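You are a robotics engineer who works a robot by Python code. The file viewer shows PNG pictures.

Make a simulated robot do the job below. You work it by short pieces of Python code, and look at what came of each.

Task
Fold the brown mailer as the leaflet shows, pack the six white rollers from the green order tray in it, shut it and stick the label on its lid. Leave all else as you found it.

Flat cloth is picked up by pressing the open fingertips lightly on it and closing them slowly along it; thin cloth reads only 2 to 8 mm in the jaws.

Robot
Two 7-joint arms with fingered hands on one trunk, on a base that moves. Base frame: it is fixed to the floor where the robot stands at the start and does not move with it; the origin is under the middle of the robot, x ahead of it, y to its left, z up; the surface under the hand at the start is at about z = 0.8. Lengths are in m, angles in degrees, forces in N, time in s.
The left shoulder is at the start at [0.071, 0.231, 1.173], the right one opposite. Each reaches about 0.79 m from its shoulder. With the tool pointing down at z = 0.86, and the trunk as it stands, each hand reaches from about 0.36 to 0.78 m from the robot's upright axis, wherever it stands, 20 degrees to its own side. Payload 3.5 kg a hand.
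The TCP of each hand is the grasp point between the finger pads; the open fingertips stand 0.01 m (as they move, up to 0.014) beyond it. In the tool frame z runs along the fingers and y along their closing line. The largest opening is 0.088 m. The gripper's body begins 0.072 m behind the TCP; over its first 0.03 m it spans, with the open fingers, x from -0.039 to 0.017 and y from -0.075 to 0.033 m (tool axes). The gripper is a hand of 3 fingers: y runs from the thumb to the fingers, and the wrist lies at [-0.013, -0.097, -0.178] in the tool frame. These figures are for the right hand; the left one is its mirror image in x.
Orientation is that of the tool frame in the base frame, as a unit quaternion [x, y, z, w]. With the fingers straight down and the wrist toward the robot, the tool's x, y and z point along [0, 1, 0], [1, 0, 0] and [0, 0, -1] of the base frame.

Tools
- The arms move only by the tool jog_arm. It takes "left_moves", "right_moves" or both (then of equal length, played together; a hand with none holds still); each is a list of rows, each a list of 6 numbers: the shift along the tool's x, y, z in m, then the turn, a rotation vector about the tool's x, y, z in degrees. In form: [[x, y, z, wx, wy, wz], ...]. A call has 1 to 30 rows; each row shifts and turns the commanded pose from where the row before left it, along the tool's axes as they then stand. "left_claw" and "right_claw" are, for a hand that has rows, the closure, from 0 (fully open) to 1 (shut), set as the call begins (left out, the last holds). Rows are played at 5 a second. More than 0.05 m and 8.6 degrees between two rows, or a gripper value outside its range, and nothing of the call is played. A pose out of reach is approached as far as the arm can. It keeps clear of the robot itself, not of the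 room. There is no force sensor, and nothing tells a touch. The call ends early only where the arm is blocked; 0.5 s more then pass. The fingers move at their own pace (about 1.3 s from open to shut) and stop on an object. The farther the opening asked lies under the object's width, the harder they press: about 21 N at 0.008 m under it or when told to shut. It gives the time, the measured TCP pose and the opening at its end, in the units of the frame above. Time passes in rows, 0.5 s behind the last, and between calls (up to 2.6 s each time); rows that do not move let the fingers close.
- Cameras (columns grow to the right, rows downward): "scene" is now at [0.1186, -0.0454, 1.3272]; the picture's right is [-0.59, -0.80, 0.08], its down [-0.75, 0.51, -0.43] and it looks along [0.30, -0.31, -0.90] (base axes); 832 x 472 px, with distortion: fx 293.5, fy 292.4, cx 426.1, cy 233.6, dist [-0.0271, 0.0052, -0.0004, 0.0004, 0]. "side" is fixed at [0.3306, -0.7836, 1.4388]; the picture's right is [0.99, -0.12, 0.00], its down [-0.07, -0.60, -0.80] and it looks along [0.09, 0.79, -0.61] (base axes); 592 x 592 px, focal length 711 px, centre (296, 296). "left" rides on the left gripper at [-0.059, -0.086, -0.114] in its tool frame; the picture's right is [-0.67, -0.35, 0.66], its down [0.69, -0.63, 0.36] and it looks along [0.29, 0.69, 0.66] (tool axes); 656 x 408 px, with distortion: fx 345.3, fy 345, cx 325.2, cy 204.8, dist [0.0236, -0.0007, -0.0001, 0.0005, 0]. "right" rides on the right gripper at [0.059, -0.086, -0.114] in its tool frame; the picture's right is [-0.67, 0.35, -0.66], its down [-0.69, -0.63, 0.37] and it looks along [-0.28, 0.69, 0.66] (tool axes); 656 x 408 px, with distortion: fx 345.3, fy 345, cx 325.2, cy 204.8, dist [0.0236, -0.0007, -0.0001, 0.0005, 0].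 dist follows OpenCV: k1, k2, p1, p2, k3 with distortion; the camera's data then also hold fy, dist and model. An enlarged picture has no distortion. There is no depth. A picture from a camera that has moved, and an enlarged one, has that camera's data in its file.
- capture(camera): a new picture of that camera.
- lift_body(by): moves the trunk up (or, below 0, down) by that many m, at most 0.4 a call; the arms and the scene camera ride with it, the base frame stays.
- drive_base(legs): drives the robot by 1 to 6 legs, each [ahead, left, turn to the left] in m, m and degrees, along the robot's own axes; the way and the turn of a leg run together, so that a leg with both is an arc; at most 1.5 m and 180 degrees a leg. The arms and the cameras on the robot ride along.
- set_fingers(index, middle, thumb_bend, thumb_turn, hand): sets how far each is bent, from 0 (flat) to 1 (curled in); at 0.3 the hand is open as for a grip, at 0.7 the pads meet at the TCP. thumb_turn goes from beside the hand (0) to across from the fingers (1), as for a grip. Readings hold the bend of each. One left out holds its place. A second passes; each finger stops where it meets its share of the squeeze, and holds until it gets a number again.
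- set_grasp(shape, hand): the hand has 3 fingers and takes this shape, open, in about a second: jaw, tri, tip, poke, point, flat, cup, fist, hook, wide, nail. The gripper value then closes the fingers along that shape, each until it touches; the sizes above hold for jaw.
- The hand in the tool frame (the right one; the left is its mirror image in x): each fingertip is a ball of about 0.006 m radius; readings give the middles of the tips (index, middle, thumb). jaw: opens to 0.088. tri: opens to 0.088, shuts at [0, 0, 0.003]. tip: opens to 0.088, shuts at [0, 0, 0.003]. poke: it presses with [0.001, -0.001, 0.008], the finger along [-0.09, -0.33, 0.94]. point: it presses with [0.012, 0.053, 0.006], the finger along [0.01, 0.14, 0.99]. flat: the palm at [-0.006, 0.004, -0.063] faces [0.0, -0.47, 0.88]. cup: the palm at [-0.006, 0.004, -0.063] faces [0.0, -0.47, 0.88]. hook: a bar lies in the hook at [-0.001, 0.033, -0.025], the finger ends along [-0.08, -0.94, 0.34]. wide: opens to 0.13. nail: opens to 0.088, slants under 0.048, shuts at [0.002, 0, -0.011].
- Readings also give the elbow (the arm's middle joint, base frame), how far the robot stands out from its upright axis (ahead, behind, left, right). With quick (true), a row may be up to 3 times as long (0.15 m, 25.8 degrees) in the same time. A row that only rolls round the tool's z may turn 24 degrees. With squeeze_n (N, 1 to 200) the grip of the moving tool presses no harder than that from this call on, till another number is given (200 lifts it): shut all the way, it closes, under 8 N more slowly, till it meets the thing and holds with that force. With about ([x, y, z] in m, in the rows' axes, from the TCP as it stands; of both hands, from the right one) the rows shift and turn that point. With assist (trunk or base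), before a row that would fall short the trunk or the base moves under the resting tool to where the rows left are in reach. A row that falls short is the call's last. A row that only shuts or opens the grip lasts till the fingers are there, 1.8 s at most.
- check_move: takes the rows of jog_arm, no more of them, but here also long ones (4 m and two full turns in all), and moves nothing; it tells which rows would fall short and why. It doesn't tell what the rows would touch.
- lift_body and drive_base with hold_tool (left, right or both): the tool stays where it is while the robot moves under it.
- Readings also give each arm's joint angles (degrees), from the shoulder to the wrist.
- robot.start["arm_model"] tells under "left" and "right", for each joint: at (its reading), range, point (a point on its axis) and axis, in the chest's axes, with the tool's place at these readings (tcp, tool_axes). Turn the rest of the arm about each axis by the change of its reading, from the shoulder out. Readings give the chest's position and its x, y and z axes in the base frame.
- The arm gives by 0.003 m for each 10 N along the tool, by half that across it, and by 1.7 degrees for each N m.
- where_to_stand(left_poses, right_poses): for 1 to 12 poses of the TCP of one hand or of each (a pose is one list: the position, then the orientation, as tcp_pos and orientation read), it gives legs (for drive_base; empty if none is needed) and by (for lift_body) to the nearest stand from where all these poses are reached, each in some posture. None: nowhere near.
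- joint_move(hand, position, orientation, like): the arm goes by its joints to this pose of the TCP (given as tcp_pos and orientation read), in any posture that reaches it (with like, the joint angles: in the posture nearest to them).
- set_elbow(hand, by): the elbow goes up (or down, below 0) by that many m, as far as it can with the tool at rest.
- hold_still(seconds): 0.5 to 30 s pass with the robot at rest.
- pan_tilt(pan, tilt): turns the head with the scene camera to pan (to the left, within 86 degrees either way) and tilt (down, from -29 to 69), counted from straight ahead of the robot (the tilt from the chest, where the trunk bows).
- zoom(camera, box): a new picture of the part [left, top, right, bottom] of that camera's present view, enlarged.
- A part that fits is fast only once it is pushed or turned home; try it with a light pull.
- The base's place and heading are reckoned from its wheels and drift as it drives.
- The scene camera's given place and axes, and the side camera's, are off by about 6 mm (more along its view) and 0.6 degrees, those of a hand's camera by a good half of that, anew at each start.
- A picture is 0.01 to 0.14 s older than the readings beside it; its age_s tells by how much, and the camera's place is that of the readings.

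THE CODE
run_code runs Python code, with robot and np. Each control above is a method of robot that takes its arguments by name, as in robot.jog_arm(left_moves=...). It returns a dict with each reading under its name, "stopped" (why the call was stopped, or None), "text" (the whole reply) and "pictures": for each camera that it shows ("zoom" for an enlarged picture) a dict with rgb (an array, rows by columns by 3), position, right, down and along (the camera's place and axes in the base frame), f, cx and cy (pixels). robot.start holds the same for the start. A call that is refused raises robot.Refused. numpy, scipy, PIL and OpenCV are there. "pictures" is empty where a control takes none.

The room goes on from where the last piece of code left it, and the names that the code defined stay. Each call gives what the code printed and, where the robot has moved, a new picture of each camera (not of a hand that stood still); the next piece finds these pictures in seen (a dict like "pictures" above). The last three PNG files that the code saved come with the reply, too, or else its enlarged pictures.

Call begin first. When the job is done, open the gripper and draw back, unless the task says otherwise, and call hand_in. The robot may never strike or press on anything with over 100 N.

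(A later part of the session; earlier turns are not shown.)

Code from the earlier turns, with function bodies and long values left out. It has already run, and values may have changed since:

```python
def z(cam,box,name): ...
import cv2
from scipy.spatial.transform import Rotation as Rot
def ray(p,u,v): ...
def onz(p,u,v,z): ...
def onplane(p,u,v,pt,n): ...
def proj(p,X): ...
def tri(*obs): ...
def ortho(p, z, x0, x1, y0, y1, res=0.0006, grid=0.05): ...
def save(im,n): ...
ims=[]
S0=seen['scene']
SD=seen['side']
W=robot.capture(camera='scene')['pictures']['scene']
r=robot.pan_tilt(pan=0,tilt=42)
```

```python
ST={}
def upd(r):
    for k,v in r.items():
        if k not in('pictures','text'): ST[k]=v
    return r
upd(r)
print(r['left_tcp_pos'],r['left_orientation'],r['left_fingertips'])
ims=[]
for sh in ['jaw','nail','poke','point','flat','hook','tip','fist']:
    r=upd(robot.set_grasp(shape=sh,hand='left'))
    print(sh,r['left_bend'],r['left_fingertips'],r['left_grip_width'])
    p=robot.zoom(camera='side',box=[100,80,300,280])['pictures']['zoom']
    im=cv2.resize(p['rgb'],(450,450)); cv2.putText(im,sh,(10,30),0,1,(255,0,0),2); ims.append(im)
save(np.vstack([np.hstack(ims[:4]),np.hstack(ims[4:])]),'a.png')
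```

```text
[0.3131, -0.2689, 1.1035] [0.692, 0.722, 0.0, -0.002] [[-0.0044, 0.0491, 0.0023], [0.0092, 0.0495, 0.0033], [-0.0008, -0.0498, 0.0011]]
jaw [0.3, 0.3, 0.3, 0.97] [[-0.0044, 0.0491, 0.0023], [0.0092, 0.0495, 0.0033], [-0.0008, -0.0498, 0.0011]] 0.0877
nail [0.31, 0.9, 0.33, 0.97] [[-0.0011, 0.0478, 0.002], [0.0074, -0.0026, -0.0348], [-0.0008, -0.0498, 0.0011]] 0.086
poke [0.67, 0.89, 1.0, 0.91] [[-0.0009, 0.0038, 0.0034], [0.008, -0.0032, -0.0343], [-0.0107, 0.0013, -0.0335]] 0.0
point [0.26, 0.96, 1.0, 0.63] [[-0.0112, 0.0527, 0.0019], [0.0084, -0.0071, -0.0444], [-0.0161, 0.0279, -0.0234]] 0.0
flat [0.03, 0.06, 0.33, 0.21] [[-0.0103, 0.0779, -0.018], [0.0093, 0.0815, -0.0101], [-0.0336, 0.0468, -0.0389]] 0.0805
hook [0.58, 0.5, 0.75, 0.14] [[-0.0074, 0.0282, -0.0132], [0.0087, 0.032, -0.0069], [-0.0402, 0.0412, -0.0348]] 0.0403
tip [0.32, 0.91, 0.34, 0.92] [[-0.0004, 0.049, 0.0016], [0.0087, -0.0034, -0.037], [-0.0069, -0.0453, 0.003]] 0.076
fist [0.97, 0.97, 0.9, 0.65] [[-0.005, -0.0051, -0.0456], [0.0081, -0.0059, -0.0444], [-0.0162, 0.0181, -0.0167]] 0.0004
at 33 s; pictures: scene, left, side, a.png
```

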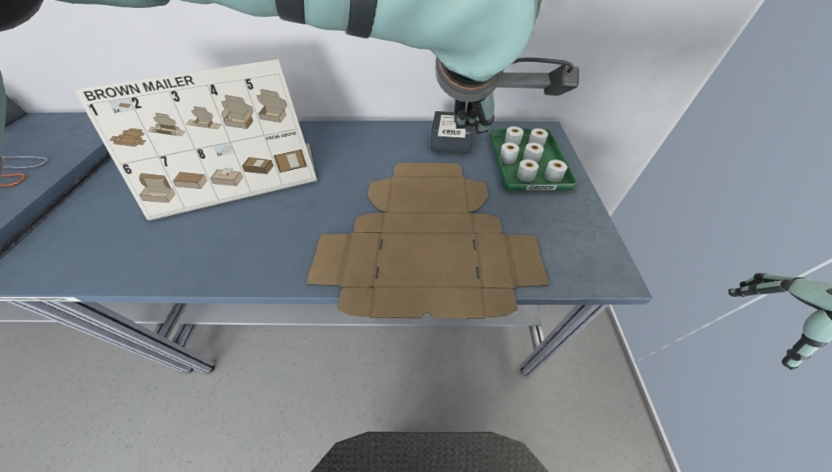

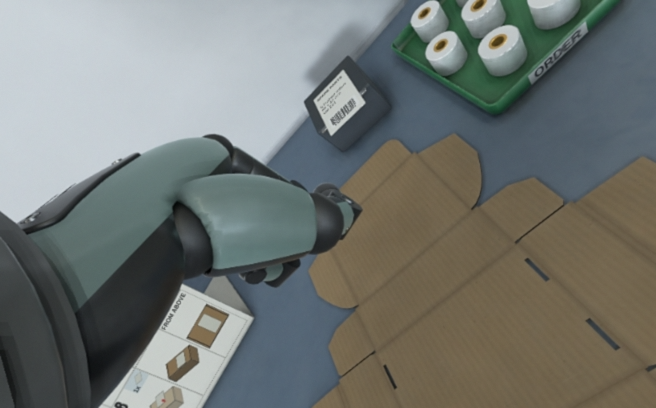

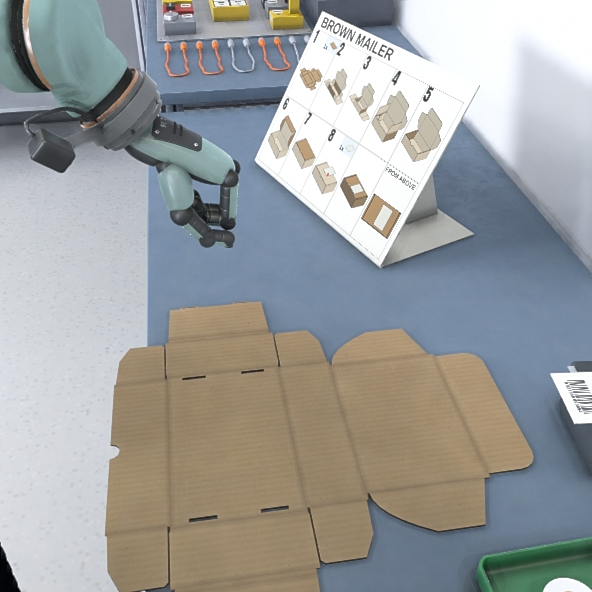

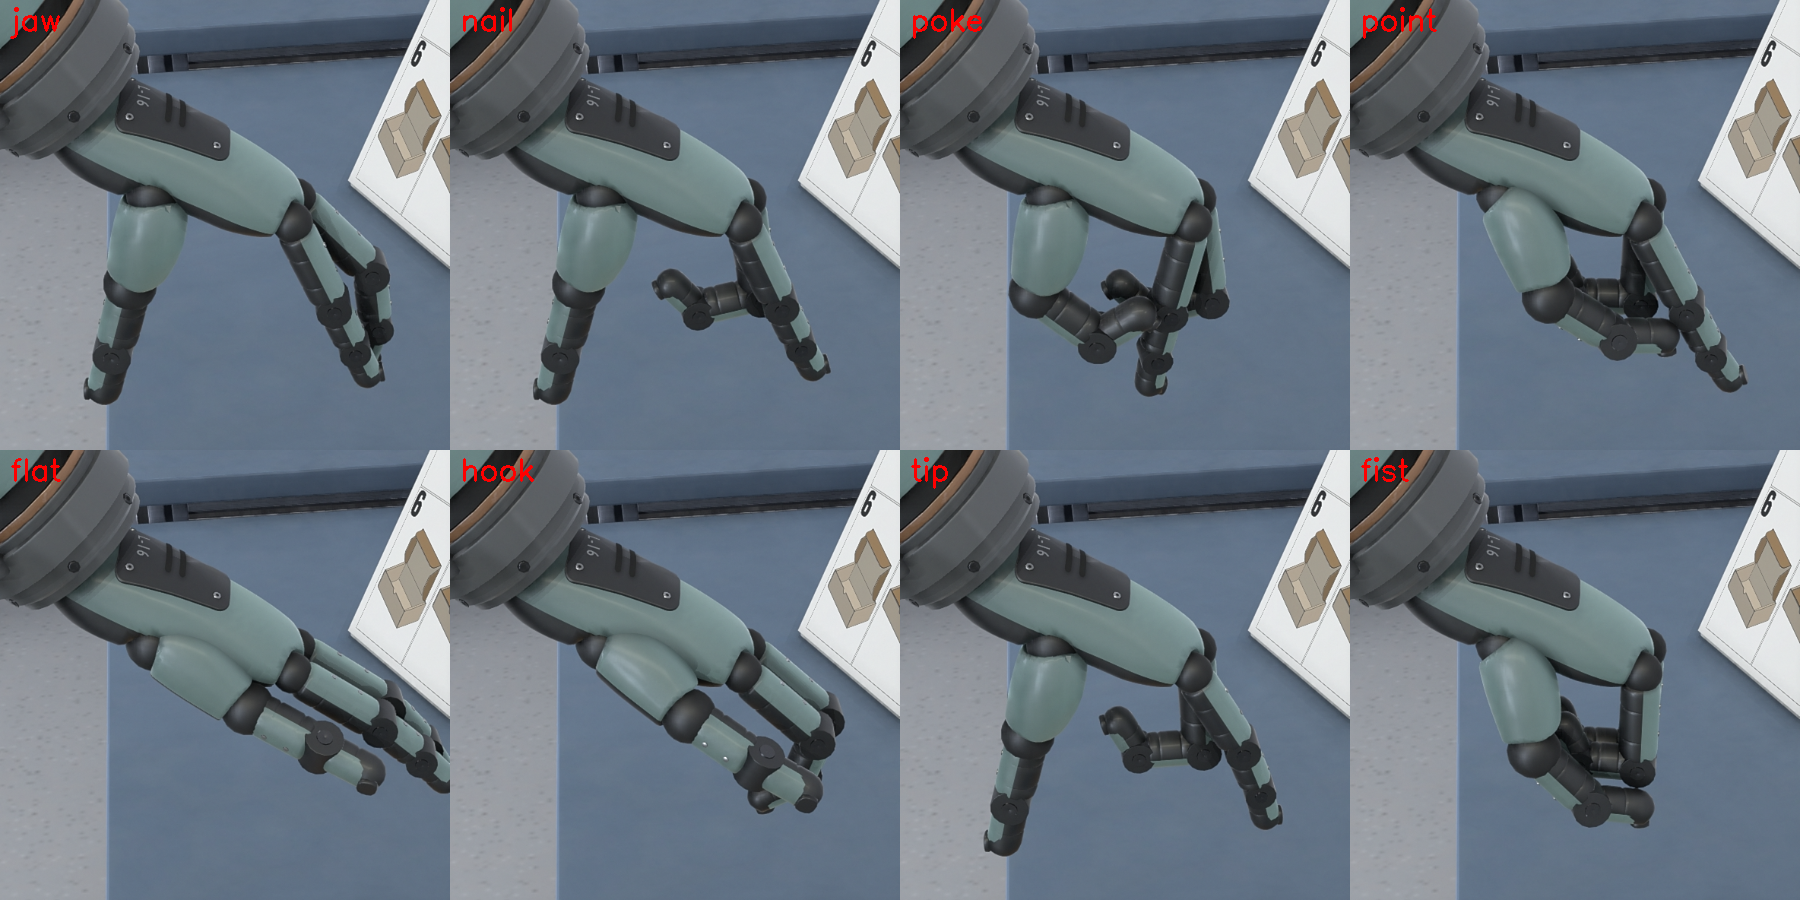

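```python
CMD={}
def meas(h): return np.array(ST[h+'_tcp_pos'],float),Rot.from_quat(ST[h+'_orientation'])
def sync(*hs):
    for h in (hs or ('left','right')): CMD[h]=meas(h)
def tips(h):
    p,R=meas(h); return p+R.apply(np.array(ST[h+'_fingertips']))
sync()
def claw(h,v,n=1,sq=None):
    kw={h+'_moves':[[0]*6]*n,h+'_claw':v}
    if sq: kw['squeeze_n']=sq
    return upd(robot.jog_arm(**kw))
upd(robot.set_grasp(shape='nail',hand='left'))
ims=[]
for v in [0.3,0.5,0.7,1.0]:
    r=claw('left',v)
    print(v,r['left_bend'],r['left_fingertips'],r['left_grip_width'],r['t'],list(r['pictures']))
    p=robot.zoom(camera='side',box=[130,150,270,290])['pictures']['zoom']
    im=p['rgb'].copy(); cv2.putText(im,str(v),(10,30),0,1,(255,0,0),2); ims.append(im)
save(np.vstack([np.hstack(ims[:2]),np.hstack(ims[2:])]),'a.png')
```

```text
0.3 [0.45, 0.93, 0.38, 1.0] [[-0.0002, 0.0372, -0.0026], [0.0065, -0.0032, -0.0399], [0.0006, -0.0367, -0.0041]] 0.0613 35.8 []
0.5 [0.56, 0.93, 0.38, 1.0] [[-0.0001, 0.0281, -0.0098], [0.0065, -0.0032, -0.0399], [0.0005, -0.0287, -0.0105]] 0.0439 37.1 []
0.7 [0.7, 0.93, 0.5, 1.0] [[-0.0023, 0.0191, -0.0108], [0.0075, -0.0029, -0.04], [-0.001, -0.0204, -0.0109]] 0.027 38.4 []
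1.0 [0.75, 0.93, 0.55, 1.0] [[-0.0031, 0.0037, -0.0096], [0.0081, -0.0031, -0.039], [-0.0024, -0.0064, -0.0113]] 0.0 40.1 []
at 40 s; pictures: scene, side, a.png
```

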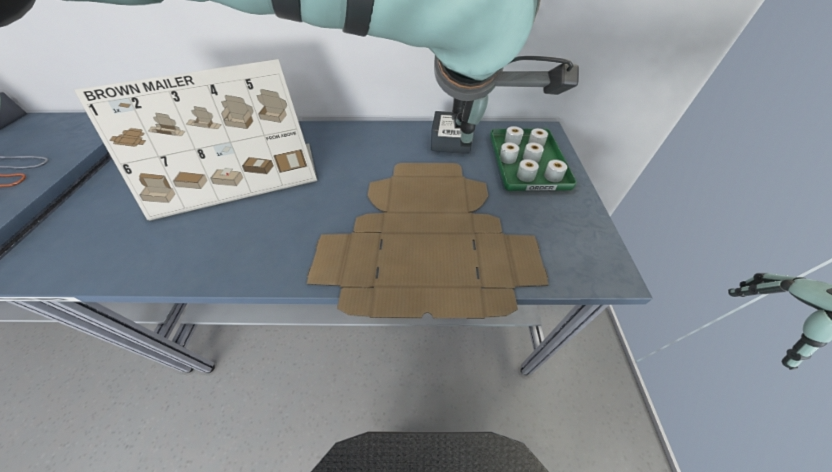

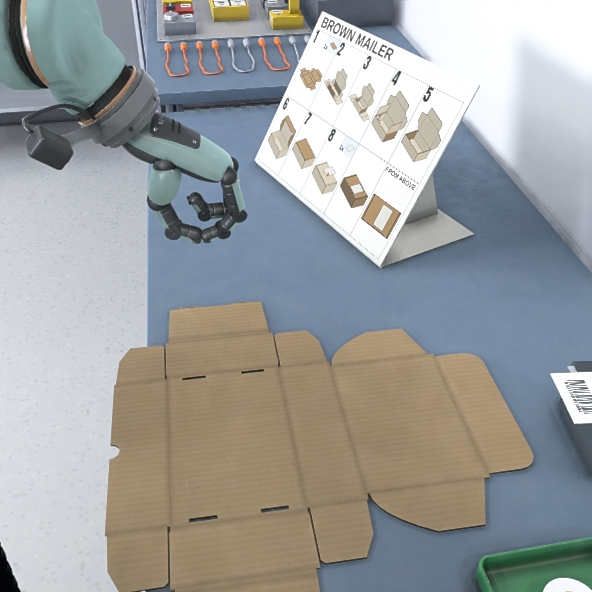

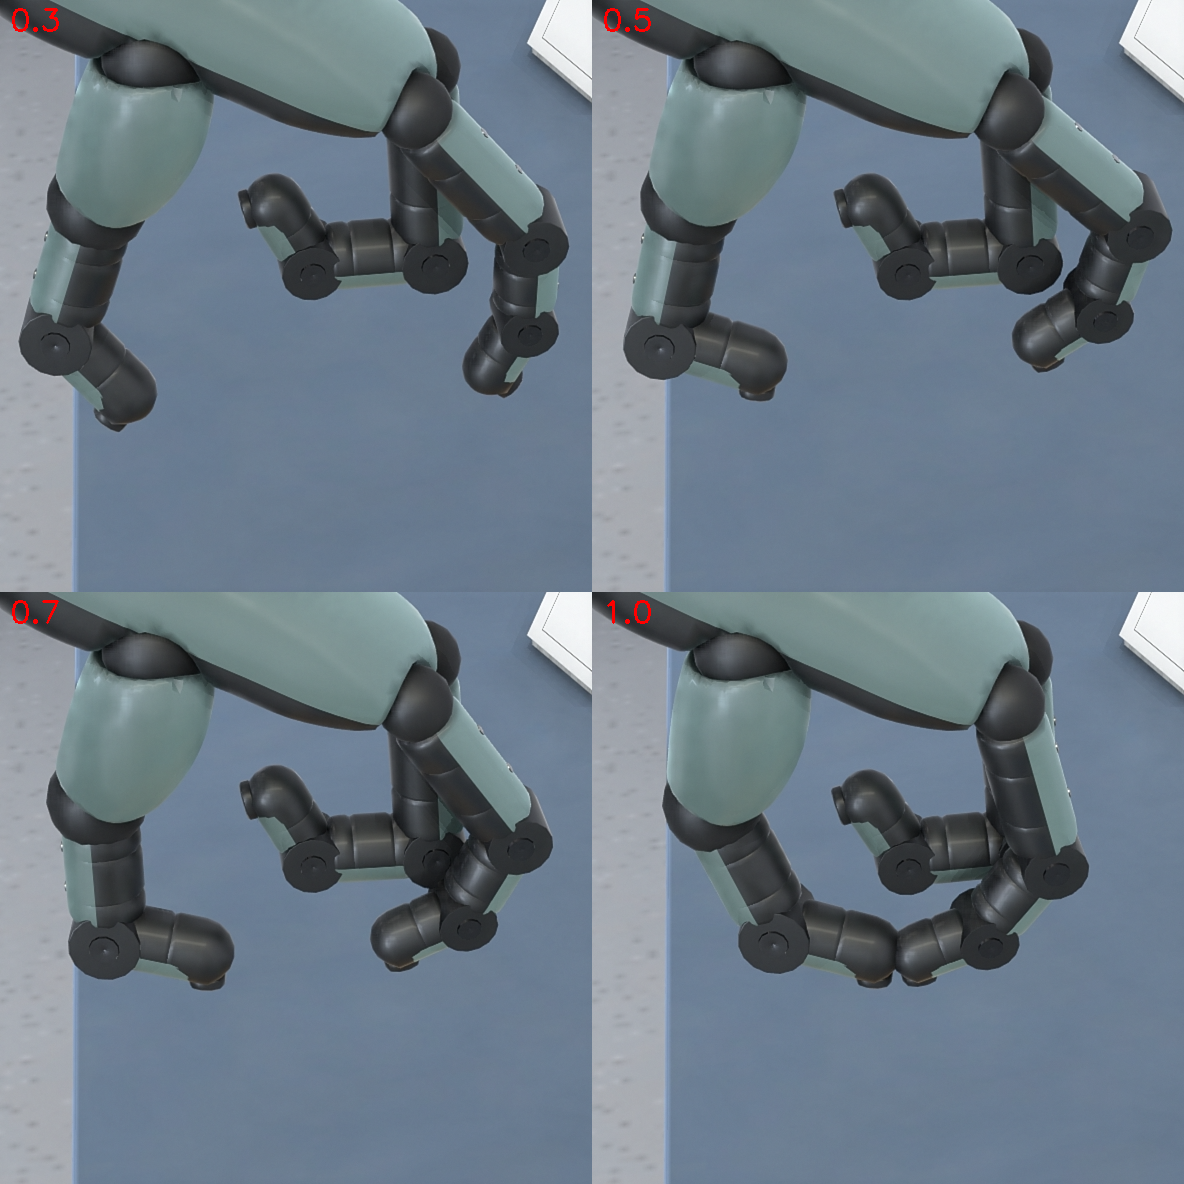

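```python
from scipy.spatial.transform import Slerp
R0=Rot.from_quat([2**-.5,2**-.5,0,0])
def ori(yaw=0,pitch=0,roll=0):
    return Rot.from_euler('z',yaw,degrees=True)*Rot.from_euler('y',-pitch,degrees=True)*Rot.from_euler('x',roll,degrees=True)*R0
def _interp(a,b,t):
    return a[0]+(b[0]-a[0])*t, a[1]*Rot.from_rotvec((a[1].inv()*b[1]).as_rotvec()*t)
def _rows(start,poses):
    rows=[];p,R=start
    for q,S in poses:
        rows.append(list(map(float,R.inv().apply(q-p)))+list(map(float,np.degrees((R.inv()*S).as_rotvec())))); p,R=q,S
    return rows
def plan(left=None,right=None,step=0.025,astep=6):
    W={h:([w] if isinstance(w,tuple) else list(w)) for h,w in (('left',left),('right',right)) if w is not None}
    n=max(len(w) for w in W.values())
    for h in W: W[h]=[(np.array(p,float),R) for p,R in W[h]]; W[h]+= [W[h][-1]]*(n-len(W[h]))
    cur={h:CMD[h] for h in W}; P={h:[] for h in W}
    for i in range(n):
        k=1
        for h in W:
            k=max(k,int(np.ceil(np.linalg.norm(W[h][i][0]-cur[h][0])/step-1e-6)),int(np.ceil(np.degrees((cur[h][1].inv()*W[h][i][1]).magnitude())/astep-1e-6)))
        for h in W:
            P[h]+=[_interp(cur[h],W[h][i],(j+1)/k) for j in range(k)]; cur[h]=W[h][i]
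    return P
def err(h):
    p,R=meas(h); return p-CMD[h][0], np.degrees((R*CMD[h][1].inv()).as_rotvec())
class Stop(Exception): pass
def go(left=None,right=None,step=0.025,astep=6,lc=None,rc=None,sq=None,quiet=False,**kw):
    P=plan(left,right,step,astep); n=len(next(iter(P.values())))
    for i in range(0,n,30):
        a=dict(kw)
        for h in P: a[h+'_moves']=_rows(CMD[h],P[h][i:i+30])
        if lc is not None: a['left_claw']=lc
        if rc is not None: a['right_claw']=rc
        if sq is not None: a['squeeze_n']=sq
        r=upd(robot.jog_arm(**a))
        for h in P: CMD[h]=P[h][i:i+30][-1]
        if r['stopped'] or 'short' in r['text']:
            print('STOPPED',r['stopped'],[l for l in r['text'].split('\n') if 'short' in l]); 
            for h in P: print(h,err(h))
            sync(*P); raise Stop()
    if not quiet:
        for h in P: e=err(h); print(h,'at',meas(h)[0],'err mm',(e[0]*1000).round(1),'deg',e[1].round(1))
    return r
def chk(left=None,right=None):
    P=plan(left,right,10,400)
    r=robot.check_move(**{h+'_moves':_rows(CMD[h],P[h]) for h in P})
    return r['text']
def jm(h,p,R,like=None):
    kw=dict(hand=h,position=list(map(float,p)),orientation=list(map(float,R.as_quat())))
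    if like is not None: kw['like']=like
    r=upd(robot.joint_move(**kw)); CMD[h]=(np.array(p,float),R)
    if r['stopped']: print('STOPPED',r['stopped']); sync(h); raise Stop()
    print(h,'jm',ST[h+'_joint angles'],ST[h+'_elbow'],err(h)); return r
def shape(h,s): return upd(robot.set_grasp(shape=s,hand=h))
def fing(h,**k): return upd(robot.set_fingers(hand=h,**k))
def cap(c): return robot.capture(camera=c)['pictures'][c]
def zoom(c,box): return robot.zoom(camera=c,box=[float(b) for b in box])['pictures']['zoom']
shape('left','jaw')
sync()
print(chk(left=([0.30,-0.02,1.0],ori(-30,10)),right=([0.30,-0.45,1.0],ori(30,10))))
```

```text
every row is in reach
left fingertips at the last pose, as now bent (base frame): [[0.337, -0.048, 1.004], [0.347, -0.036, 1.004], [0.257, 0.005, 0.989]]
right fingertips at the last pose, as now bent (base frame): [[0.338, -0.419, 1.008], [0.346, -0.43, 1.007], [0.256, -0.472, 0.991]]
at 41 s; pictures: scene, left, side
```

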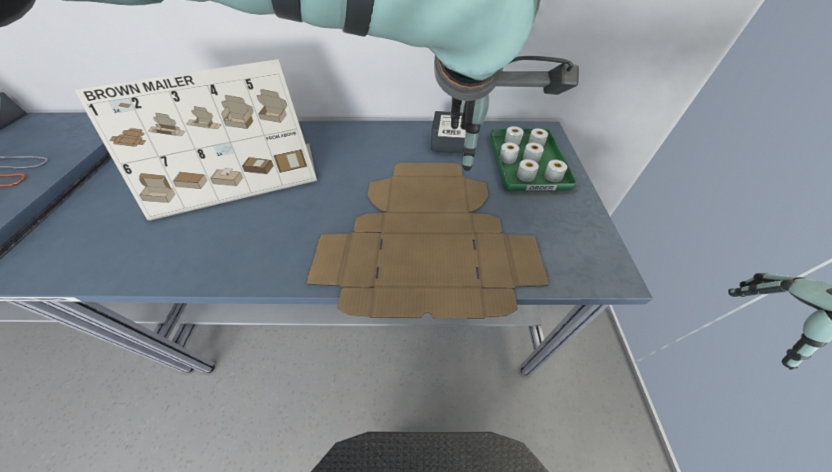

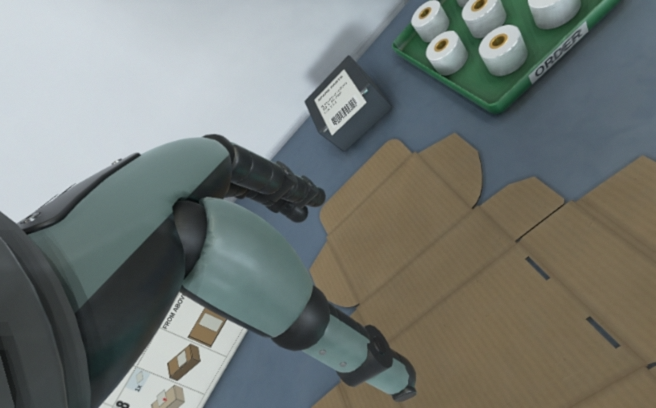

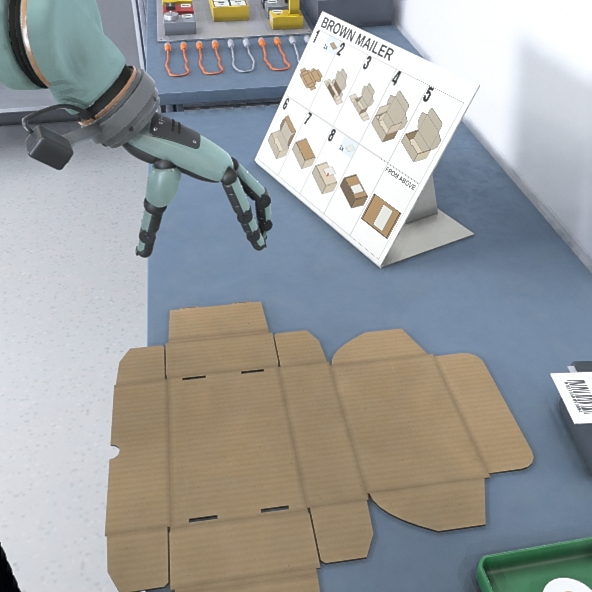

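```python
r=go(left=([0.30,-0.07,0.96],ori(-30,10)),right=([0.30,-0.40,0.96],ori(30,10)))
print(r['text'])
```

```text
left at [ 0.302  -0.0685  0.9589] err mm [ 2.   1.5 -1.1] deg [-0.2 -0.1  0.3]
right at [ 0.2975 -0.3971  0.9613] err mm [-2.5  2.9  1.3] deg [-0.3  0.4  0. ]
t: 45.3
left_tcp_pos: [0.302, -0.0685, 0.9589]
left_orientation: [0.861, 0.5, 0.044, 0.077]
left_grip_width: 0.0868
left_shape: jaw
left_bend: [0.32, 0.3, 0.33, 0.97]
left_fingertips: [[-0.0042, 0.0466, 0.0031], [0.0101, 0.0498, 0.0042], [0.0005, -0.0499, 0.0018]]
left_joint angles: [97.4, 75.6, -97.5, 123.5, 57.2, -40.5, 74.9]
left_elbow: [0.0458, 0.2277, 1.2273]
right_tcp_pos: [0.2975, -0.3971, 0.9613]
right_orientation: [0.498, 0.863, 0.072, 0.042]
right_grip_width: 0.0876
right_shape: jaw
right_bend: [0.3, 0.3, 0.3, 0.97]
right_fingertips: [[0.0049, 0.0494, 0.002], [-0.0087, 0.0508, 0.0026], [0.0001, -0.0503, 0.0009]]
right_joint angles: [-53.0, 144.6, 47.6, 120.2, 44.0, -25.9, 95.4]
right_elbow: [0.0517, -0.6524, 1.2914]
left joints allow a turn about the tool's z of: [10.0, -70.0]
right joints allow a turn about the tool's z of: [30.0, -10.0]
trunk travel left (down, up): [-0.225, 0.23]
robot x, y, heading: [-0.1979, -0.2436, 2.4]
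stands out: [0.564, 0.233, 0.531, 0.499]
chest position: [-0.1803, -0.2393, 1.1482]
chest axes: [[0.9888, 0.0433, -0.1425], [-0.0438, 0.999, 0.0], [0.1424, 0.0062, 0.9898]]
head pan, tilt: [-0.1, 42.1]
at 45 s; pictures: scene, right, left, side
```

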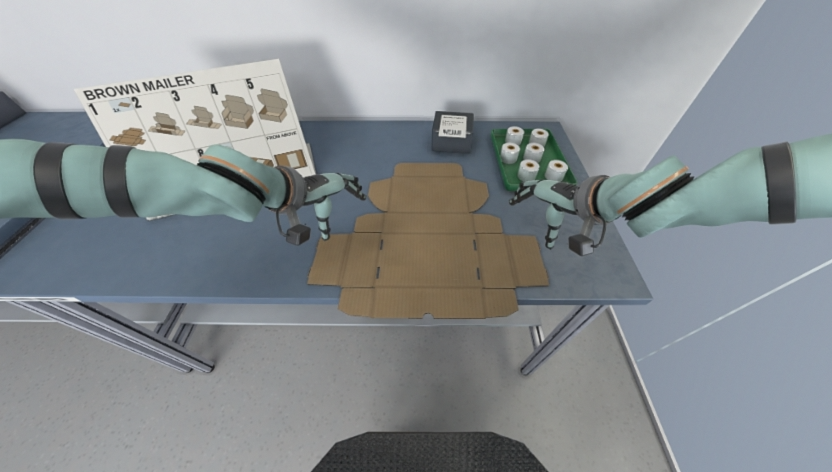

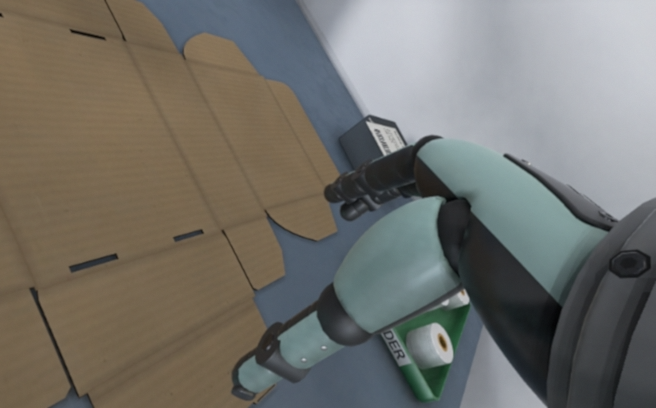

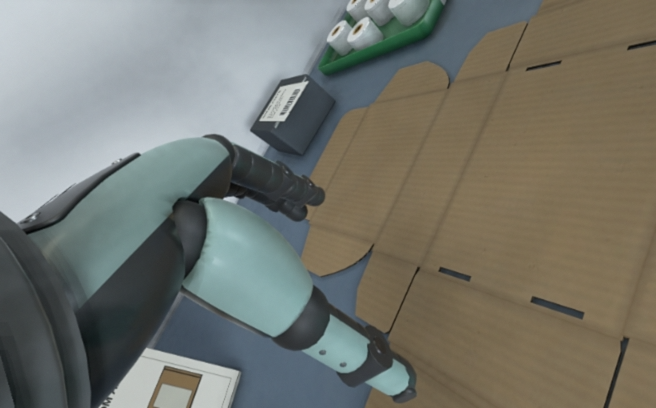

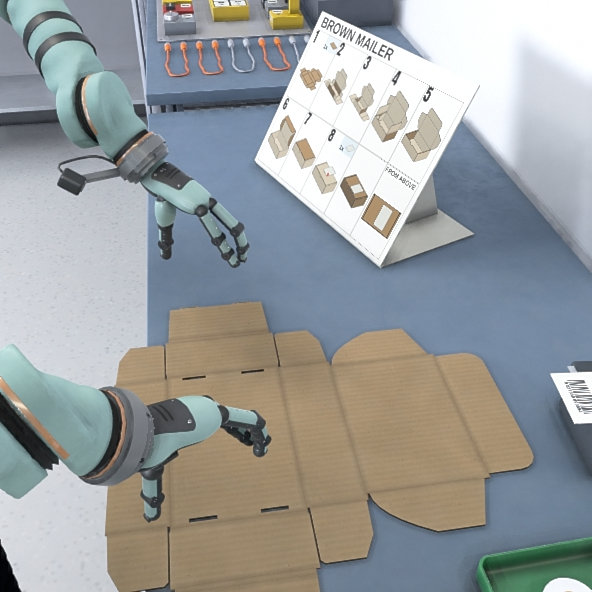

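```python
from scipy.optimize import least_squares
AM=robot.start['arm_model']
def fk(h,q,full=False):
    m=AM[h]; R=Rot.identity(); t=np.zeros(3); pts=[]
    for i in range(7):
        a=np.array(m['axis'][i]); a/=np.linalg.norm(a); p=np.array(m['point'][i])
        pts.append(R.apply(p)+t)
        Ri=Rot.from_rotvec(a*np.radians(q[i]-m['at'][i]))
        t=R.apply(p-Ri.apply(p))+t; R=R*Ri
    P=R.apply(m['tcp'])+t; T=R*Rot.from_matrix(np.array(m['tool_axes']).T)
    C=Rot.from_matrix(np.array(ST['chest axes']).T); c=np.array(ST['chest position'])
    if full: return C.apply(P)+c,C*T,C.apply(np.array(pts))+c
    return C.apply(P)+c,C*T
def ik(h,p,R,q0,w=0.0005,qref=None):
    rg=np.array(AM[h]['range']); qref=np.array(q0 if qref is None else qref,float)
    def f(q):
        P,T=fk(h,q); return np.r_[(P-p)*100,(T*R.inv()).as_rotvec()*20,w*(q-qref)]
    s=least_squares(f,np.clip(q0,rg[:,0]+1,rg[:,1]-1),bounds=(rg[:,0],rg[:,1]))
    return s.x,np.linalg.norm(s.fun[:6])
for h in('left','right'):
    print(fk(h,ST[h+'_joint angles'],True),meas(h)[0])
r=upd(robot.hold_still(seconds=0.5)); print(err('left'),err('right'))
for h in('left','right'):
    for q0 in ([30,30,-30,90,0,0,0],[30,30,30,90,0,0,0],[40,50,-60,100,60,-40,60],[40,50,60,100,-60,40,-60],[40,50,-60,100,-60,40,-60]):
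        q,e=ik(h,*CMD[h],q0); print(h,q.round(0),round(e,3),fk(h,q,True)[2][3])
```

```text
(array([ 0.2995, -0.067 ,  0.9619]), Rotation.from_matrix(array([[ 0.4955,  0.8546,  0.1553],
                            [ 0.8686, -0.4873, -0.0897],
                            [-0.001 ,  0.1794, -0.9838]])), array([[-0.1506, -0.0628,  1.1434],
       [-0.1307, -0.0011,  1.1619],
       [-0.0834,  0.0728,  1.1835],
       [ 0.0513,  0.2321,  1.2254],
       [ 0.1151,  0.1686,  1.1922],
       [ 0.1955,  0.0072,  1.1195],
       [ 0.2305, -0.0129,  1.0821]])) [ 0.302  -0.0685  0.9589]
(array([ 0.2966, -0.3959,  0.9631]), Rotation.from_matrix(array([[-0.4986,  0.8543,  0.1469],
                            [ 0.8668,  0.4917,  0.0828],
                            [-0.0015,  0.1686, -0.9857]])), array([[-0.1354, -0.4085,  1.1441],
       [-0.1473, -0.4741,  1.1539],
       [-0.094 , -0.5305,  1.2001],
       [ 0.0537, -0.6504,  1.2953],
       [ 0.1165, -0.5989,  1.2444],
       [ 0.1941, -0.4693,  1.1221],
       [ 0.2288, -0.4493,  1.0844]])) [ 0.2975 -0.3971  0.9613]
(array([ 0.002 ,  0.0015, -0.0011]), array([-0.1508, -0.1208,  0.283 ])) (array([-0.0026,  0.0029,  0.0015]), array([-0.2567,  0.3551,  0.0213]))
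left [ 55.  64. -43. 122.  72. -70.  56.] 0.0 [0.0377 0.2397 1.0768]
left [ 44.  51. -26. 122.  75. -86.  51.] 0.0 [0.0313 0.2104 1.0061]
left [ 62.  69. -53. 123.  70. -63.  59.] 0.0 [0.0411 0.2454 1.1113]
left [  57.   65.  -46.  122. -146.   68. -160.] 0.0 [0.0387 0.2419 1.0869]
left [ 75.  73. -69. 123.  67. -54.  64.] 0.0 [0.0462 0.2454 1.1582]
right [ 49.  70. -39. 127.  71. -69.  60.] 0.0 [ 0.0492 -0.7186  1.0885]
right [ 39.  58. -23. 126.  74. -84.  55.] 0.0 [ 0.0425 -0.695   1.019 ]
right [ 57.  75. -50. 127.  68. -62.  63.] 0.0 [ 0.0528 -0.7226  1.1235]
right [  50.   71.  -40.  127. -147.   69. -157.] 0.0 [ 0.0496 -0.7191  1.0916]
right [ 69.  80. -66. 128.  65. -54.  68.] 0.0 [ 0.0574 -0.7211  1.1637]
at 46 s; pictures: scene, side
```

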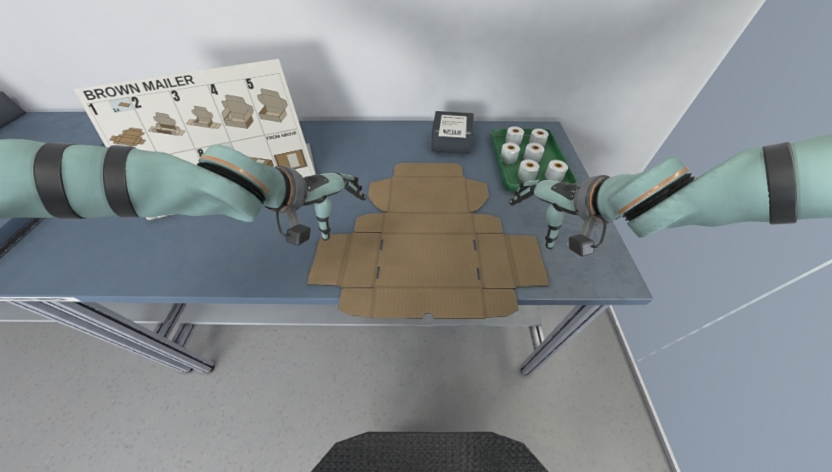

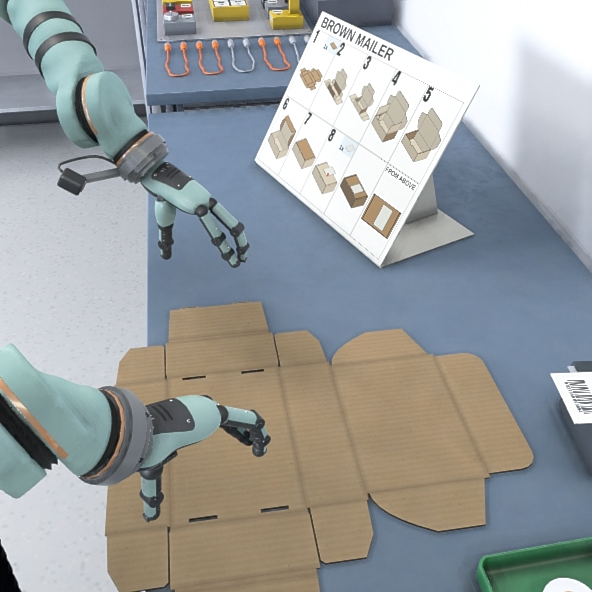

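```python
r=upd(robot.set_elbow(hand='right',by=-0.2)); print(r['stopped'],ST['right_joint angles'],ST['right_elbow'])
r=upd(robot.set_elbow(hand='left',by=-0.14)); print(r['stopped'],ST['left_joint angles'],ST['left_elbow'])
print(err('left'),err('right'))
```

```text
None [-64.6, 140.1, 61.9, 120.0, 54.3, -32.4, 82.4] [0.0486, -0.6767, 1.2647]
None [57.7, 67.0, -47.1, 122.7, 71.7, -66.6, 57.6] [0.0361, 0.2427, 1.0973]
(array([ 0.0023,  0.0018, -0.0009]), array([-0.1508, -0.1208,  0.283 ])) (array([-0.0011,  0.0025,  0.0006]), array([-0.2567,  0.3551,  0.0213]))
at 48 s; pictures: scene, side
```

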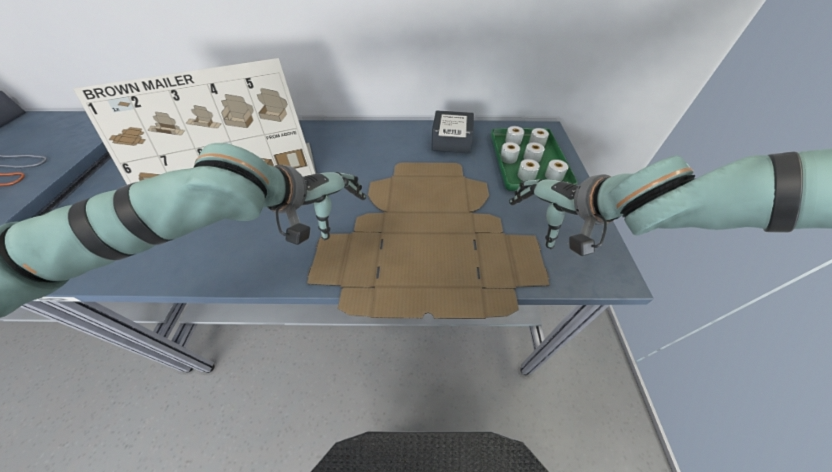

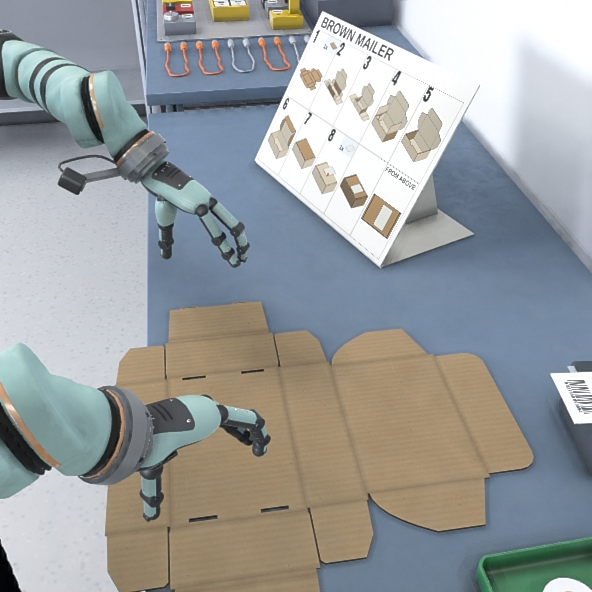

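```python
sync()
go(right=([0.28,-0.45,1.02],ori(30,10)))
jm('right',[0.30,-0.40,1.0],ori(30,10),like=[52,70,-42,127,70,-68,60])
jm('left',[0.30,-0.07,1.0],ori(-30,10),like=ST['left_joint angles'])
```

```text
right at [ 0.2804 -0.4527  1.0197] err mm [ 0.4 -2.7 -0.3] deg [-0.  -0.2  0. ]
right jm [58.9, 75.9, -43.0, 128.1, 78.3, -69.2, 62.9] [0.0551, -0.7218, 1.1308] (array([-0.0009, -0.0001, -0.0004]), array([0.2946, 0.1685, 0.0549]))
left jm [62.8, 68.8, -45.3, 123.5, 79.1, -70.6, 58.8] [0.0397, 0.2435, 1.1188] (array([ 0.0001, -0.0005,  0.0002]), array([-0.0382, -0.0673,  0.132 ]))
at 53 s; pictures: scene, right, left, side
```

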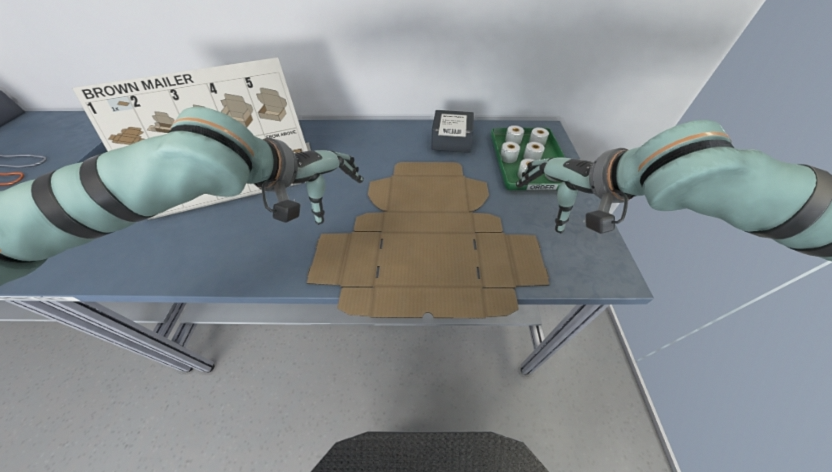

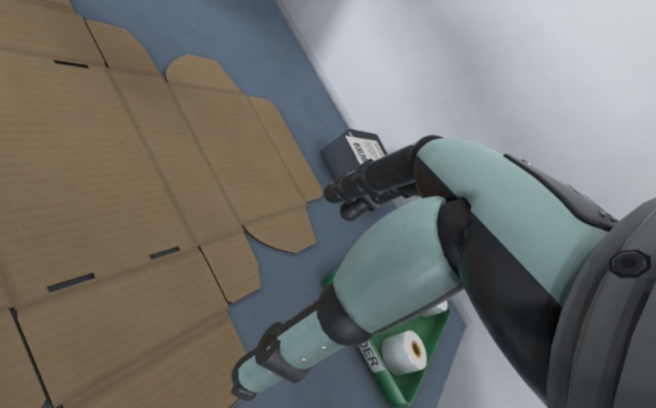

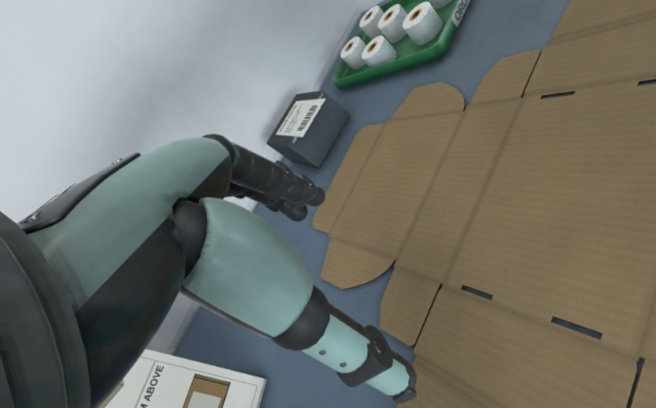

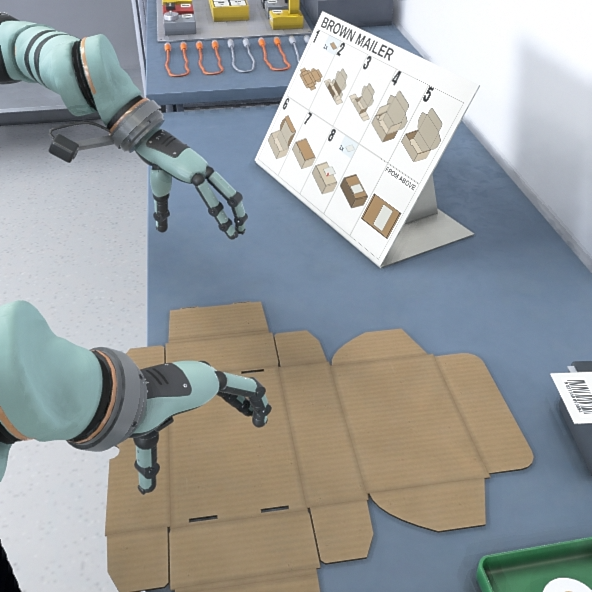

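```python
SL=np.array([[0.356,-0.1166,0.81],[0.2812,-0.1195,0.81],[0.365,-0.329,0.81],[0.2891,-0.3317,0.81]])
VIEWS=[]
def grab(cams):
    for c in cams: VIEWS.append((c,cap(c)))
grab(['left','right','scene'])
for L,Rr in [(([0.38,-0.08,0.97],ori(-50,0)),([0.38,-0.39,0.97],ori(50,0))),
             (([0.40,-0.10,1.02],ori(-10,-10)),([0.40,-0.37,1.02],ori(10,-10))),
             (([0.34,-0.12,0.93],ori(-70,-5)),([0.34,-0.35,0.93],ori(70,-5))),
             (([0.40,-0.08,1.0],ori(-20,20,-20)),([0.40,-0.39,1.0],ori(20,20,20))),
             (([0.42,-0.09,0.92],ori(-20,0,0)),([0.42,-0.37,0.92],ori(20,0,0))),
             (([0.32,0.02,1.0],ori(-40,0,10)),([0.32,-0.50,1.0],ori(40,0,-10)))]:
    go(left=L,right=Rr,step=0.035,astep=8); robot.hold_still(seconds=0.5); grab(['left','right'])
for pan,tilt in [(-25,50),(25,30),(20,55),(0,42)]:
    upd(robot.pan_tilt(pan=pan,tilt=tilt)); p=cap('scene'); uv=proj(p,SL); c=uv.mean(0)
    VIEWS.append(('scene',zoom('scene',[c[0]-100,c[1]-57,c[0]+100,c[1]+57])))
VIEWS.append(('side',zoom('side',[130,340,350,560])))
def slots(p,pts,rad=0.022):
    out=[]
    im=p['rgb'].astype(float)
    for X in pts:
        uv=proj(p,X)[0]; d=(X-p['position'])@p['along']; rr=int(rad*p['f']/d)+4
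        u,v=int(uv[0]),int(uv[1])
        if u-rr<0 or v-rr<0 or u+rr>=im.shape[1] or v+rr>=im.shape[0]: out.append(None); continue
        c=im[v-rr:v+rr,u-rr:u+rr]; s=c[...,0]-c[...,2]; med=np.median(s)
        m=(s<med*0.35).astype(np.uint8); n,lab,st,ce=cv2.connectedComponentsWithStats(m)
        best=None
        for i in range(1,n):
            x,y,w,h,a=st[i]
            if x==0 or y==0 or x+w>=2*rr or y+h>=2*rr or a<8: continue
            if best is None or a>st[best][4]: best=i
        out.append(None if best is None else ce[best]+[u-rr,v-rr])
    return out
OBS=[]
for i,(c,p) in enumerate(VIEWS):
    s=slots(p,SL,0.028); print(c,[None if x is None else (x-proj(p,SL[j])[0]).round(1) for j,x in enumerate(s)])
    OBS+=[(i,j,x) for j,x in enumerate(s) if x is not None]
```

```text
left at [ 0.3793 -0.081   0.9715] err mm [-0.7 -1.   1.5] deg [-0.  -0.3 -0. ]
right at [ 0.3803 -0.3886  0.9691] err mm [ 0.3  1.4 -0.9] deg [-0.1  0.   0. ]
left at [ 0.4014 -0.0993  1.0194] err mm [ 1.4  0.7 -0.6] deg [-0.2 -0.1 -0. ]
right at [ 0.4002 -0.3716  1.0208] err mm [ 0.2 -1.6  0.8] deg [ 0.1  0.  -0.1]
left at [ 0.3401 -0.1202  0.93  ] err mm [ 0.1 -0.2  0. ] deg [ 0.  -0.2 -0.2]
right at [ 0.3408 -0.3512  0.9309] err mm [ 0.8 -1.2  0.9] deg [ 0.   0.2 -0.1]
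left at [ 0.4014 -0.0796  0.9999] err mm [ 1.4  0.4 -0.1] deg [-0.  -0.2 -0. ]
right at [ 0.3999 -0.3904  1.001 ] err mm [-0.1 -0.4  1. ] deg [ 0.1 -0.2 -0.1]
left at [ 0.4199 -0.0901  0.9185] err mm [-0.1 -0.1 -1.5] deg [-0.  -0.2  0.2]
right at [ 0.4196 -0.3694  0.9211] err mm [-0.4  0.6  1.1] deg [-0.2 -0.   0.1]
left at [0.3213 0.0203 1.0006] err mm [1.3 0.3 0.6] deg [-0.  -0.1 -0.1]
right at [ 0.3205 -0.5009  1.0003] err mm [ 0.5 -0.9  0.3] deg [-0.2 -0.3 -0.1]
left [array([2.5, 8.6]), array([ 3.1, 11.5]), array([3.3, 8.1]), None]
right [array([-7.7, -2. ]), None, array([-12.1,  -3. ]), array([-13.1,  -4.4])]
scene [array([-1.3, -2.9]), array([-1.4, -2.6]), array([-1. , -1.6]), array([-1.3, -2.7])]
left [array([5.7, 9.4]), None, array([6.1, 7.3]), None]
right [None, None, array([-10.2,  -6.7]), None]
left [array([-2.7,  8.2]), None, None, None]
right [None, None, array([-11.7,  -4.6]), None]
left [array([10.9,  7.3]), array([12.9,  9.3]), array([7.7, 4.7]), array([8.5, 5.8])]
right [None, array([-4.7, -0.3]), array([-9. , -9.1]), array([-5.4, -9.2])]
left [None, None, None, None]
right [None, None, None, None]
left [array([-1.3, 13.6]), None, None, None]
right [None, None, array([-15.8,  -6.6]), None]
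left [array([5.1, 6.7]), array([6.4, 8.9]), None, None]
right [None, None, array([-11. ,  -4.3]), array([-11.,  -5.])]
scene [array([-0.6, -7.8]), array([-0.1, -6.3]), array([ 1. , -6.6]), array([ 1.1, -6.5])]
scene [array([ -7.2, -12.8]), array([ -8.2, -13.2]), array([-11.4, -11. ]), array([-13.1, -13.1])]
scene [array([ -4.5, -13. ]), array([ -5.5, -12.4]), array([ -6.6, -10. ]), array([ -7.3, -11.1])]
scene [array([ -3.4, -10.1]), array([-3.9, -9.2]), array([-3.1, -7.7]), array([-3.5, -7.6])]
side [array([-4.8, -0.7]), array([-4.3, -0.4]), None, None]
at 73 s; pictures: scene, right, left, side, 109_zoom.png, 112_zoom.png, 113_zoom.png
```

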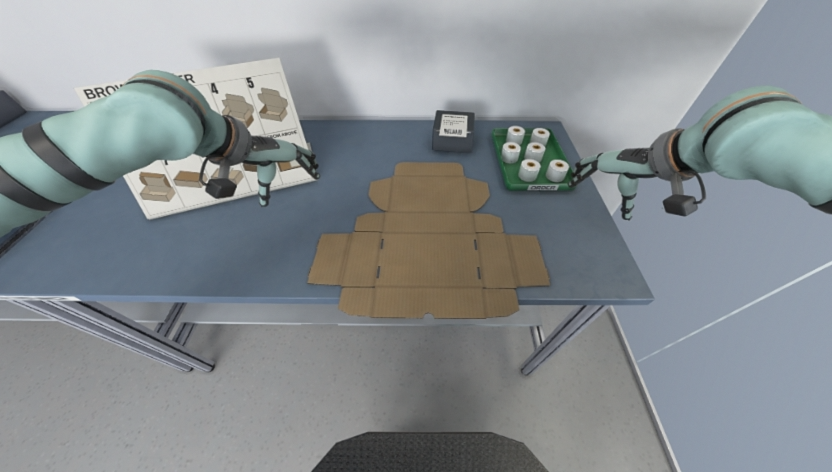

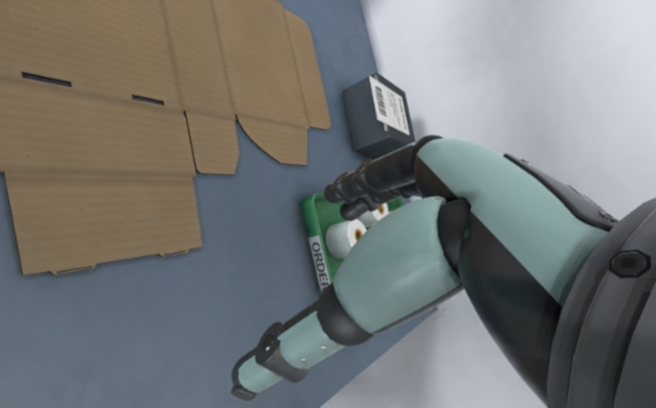

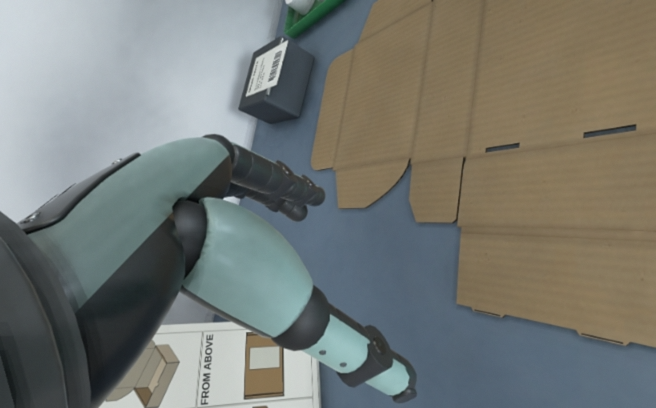

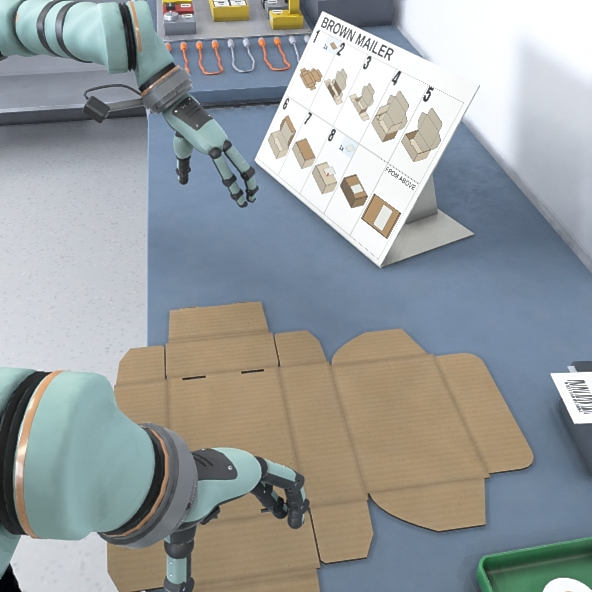

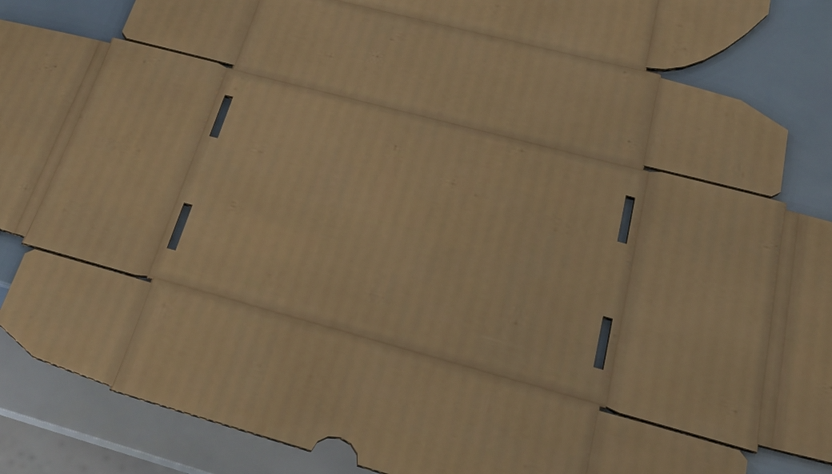

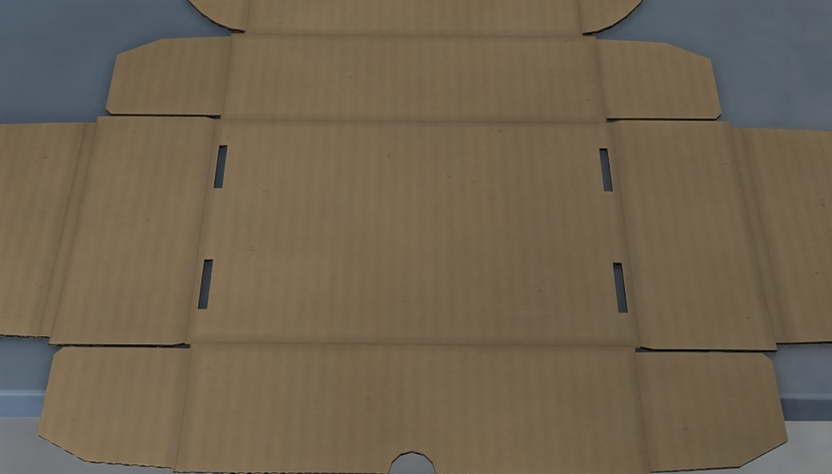

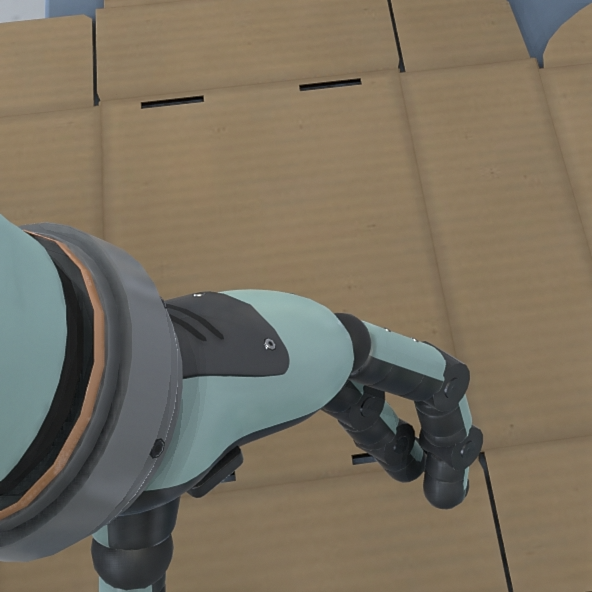

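```python
VIEWS.append(('side',SD)); s=slots(SD,SL,0.028); print(s); OBS+=[(len(VIEWS)-1,j,x) for j,x in enumerate(s) if x is not None]
CAMS=['left','right','scene','side']
def corr(p,c6):
    q=dict(p); M=np.stack([p['right'],p['down'],p['along']],1)
    q['position']=p['position']+M@c6[:3]; M2=M@Rot.from_rotvec(c6[3:]).as_matrix()
    q['right'],q['down'],q['along']=M2.T; return q
sig={'left':(0.003,0.35),'right':(0.003,0.35),'scene':(0.006,0.6),'side':(0.008,0.7)}
EXTRA=[]
def res(x):
    z0=x[32]; P=np.c_[x[24:32].reshape(4,2),np.full(4,z0)]; o=[]
    for i,j,uv in OBS:
        c,p=VIEWS[i]; k=CAMS.index(c); q=corr(p,x[6*k:6*k+6]); d=np.linalg.norm(P[j]-p['position'])
        o+=list((proj(q,P[j])[0]-uv)*d/p['f']/0.001)
    for c,p,X,uv in EXTRA:
        k=CAMS.index(c); q=corr(p,x[6*k:6*k+6]); d=np.linalg.norm(X-p['position'])
        o+=list((proj(q,X)[0]-uv)*d/p['f']/0.001)
    for k,c in enumerate(CAMS): o+=list(x[6*k:6*k+3]/sig[c][0])+list(x[6*k+3:6*k+6]/np.radians(sig[c][1]))
    if ZTOP: o.append((z0-ZTOP)/0.0005)
    return np.array(o)
ZTOP=None
def solve():
    global COR,SLF
    s=least_squares(res,np.r_[np.zeros(24),SL[:,:2].ravel(),0.81],x_scale=0.01,loss='soft_l1')
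    COR={c:s.x[6*k:6*k+6] for k,c in enumerate(CAMS)}; SLF=np.c_[s.x[24:32].reshape(4,2),np.full(4,s.x[32])]
    for c in CAMS: print(c,(COR[c][:3]*1000).round(1),np.degrees(COR[c][3:]).round(2))
    print(SLF,'rms',np.sqrt((s.fun[:2*len(OBS)]**2).mean()), s.fun[2*len(OBS):2*len(OBS)+2*len(EXTRA)].round(1))
solve()
```

```text
[array([250.2   , 371.5333]), None, None, array([203.1429, 518.4156])]
left [ 0.1  1.2 -0.4] [-0.09  0.06  0.01]
right [ 1.3  0.3 -2.7] [-0.03  0.18 -0.26]
scene [-4.   4.8  2.1] [-0.61 -0.06 -0.17]
side [-1.8  0.1 -2.6] [-0.08  0.16  0.25]
[[ 0.3536 -0.1095  0.8021]
 [ 0.2783 -0.1125  0.8021]
 [ 0.3615 -0.3228  0.8021]
 [ 0.2857 -0.3257  0.8021]] rms 0.606545780114421 []
at 73 s; pictures: none, as the robot has not moved
```

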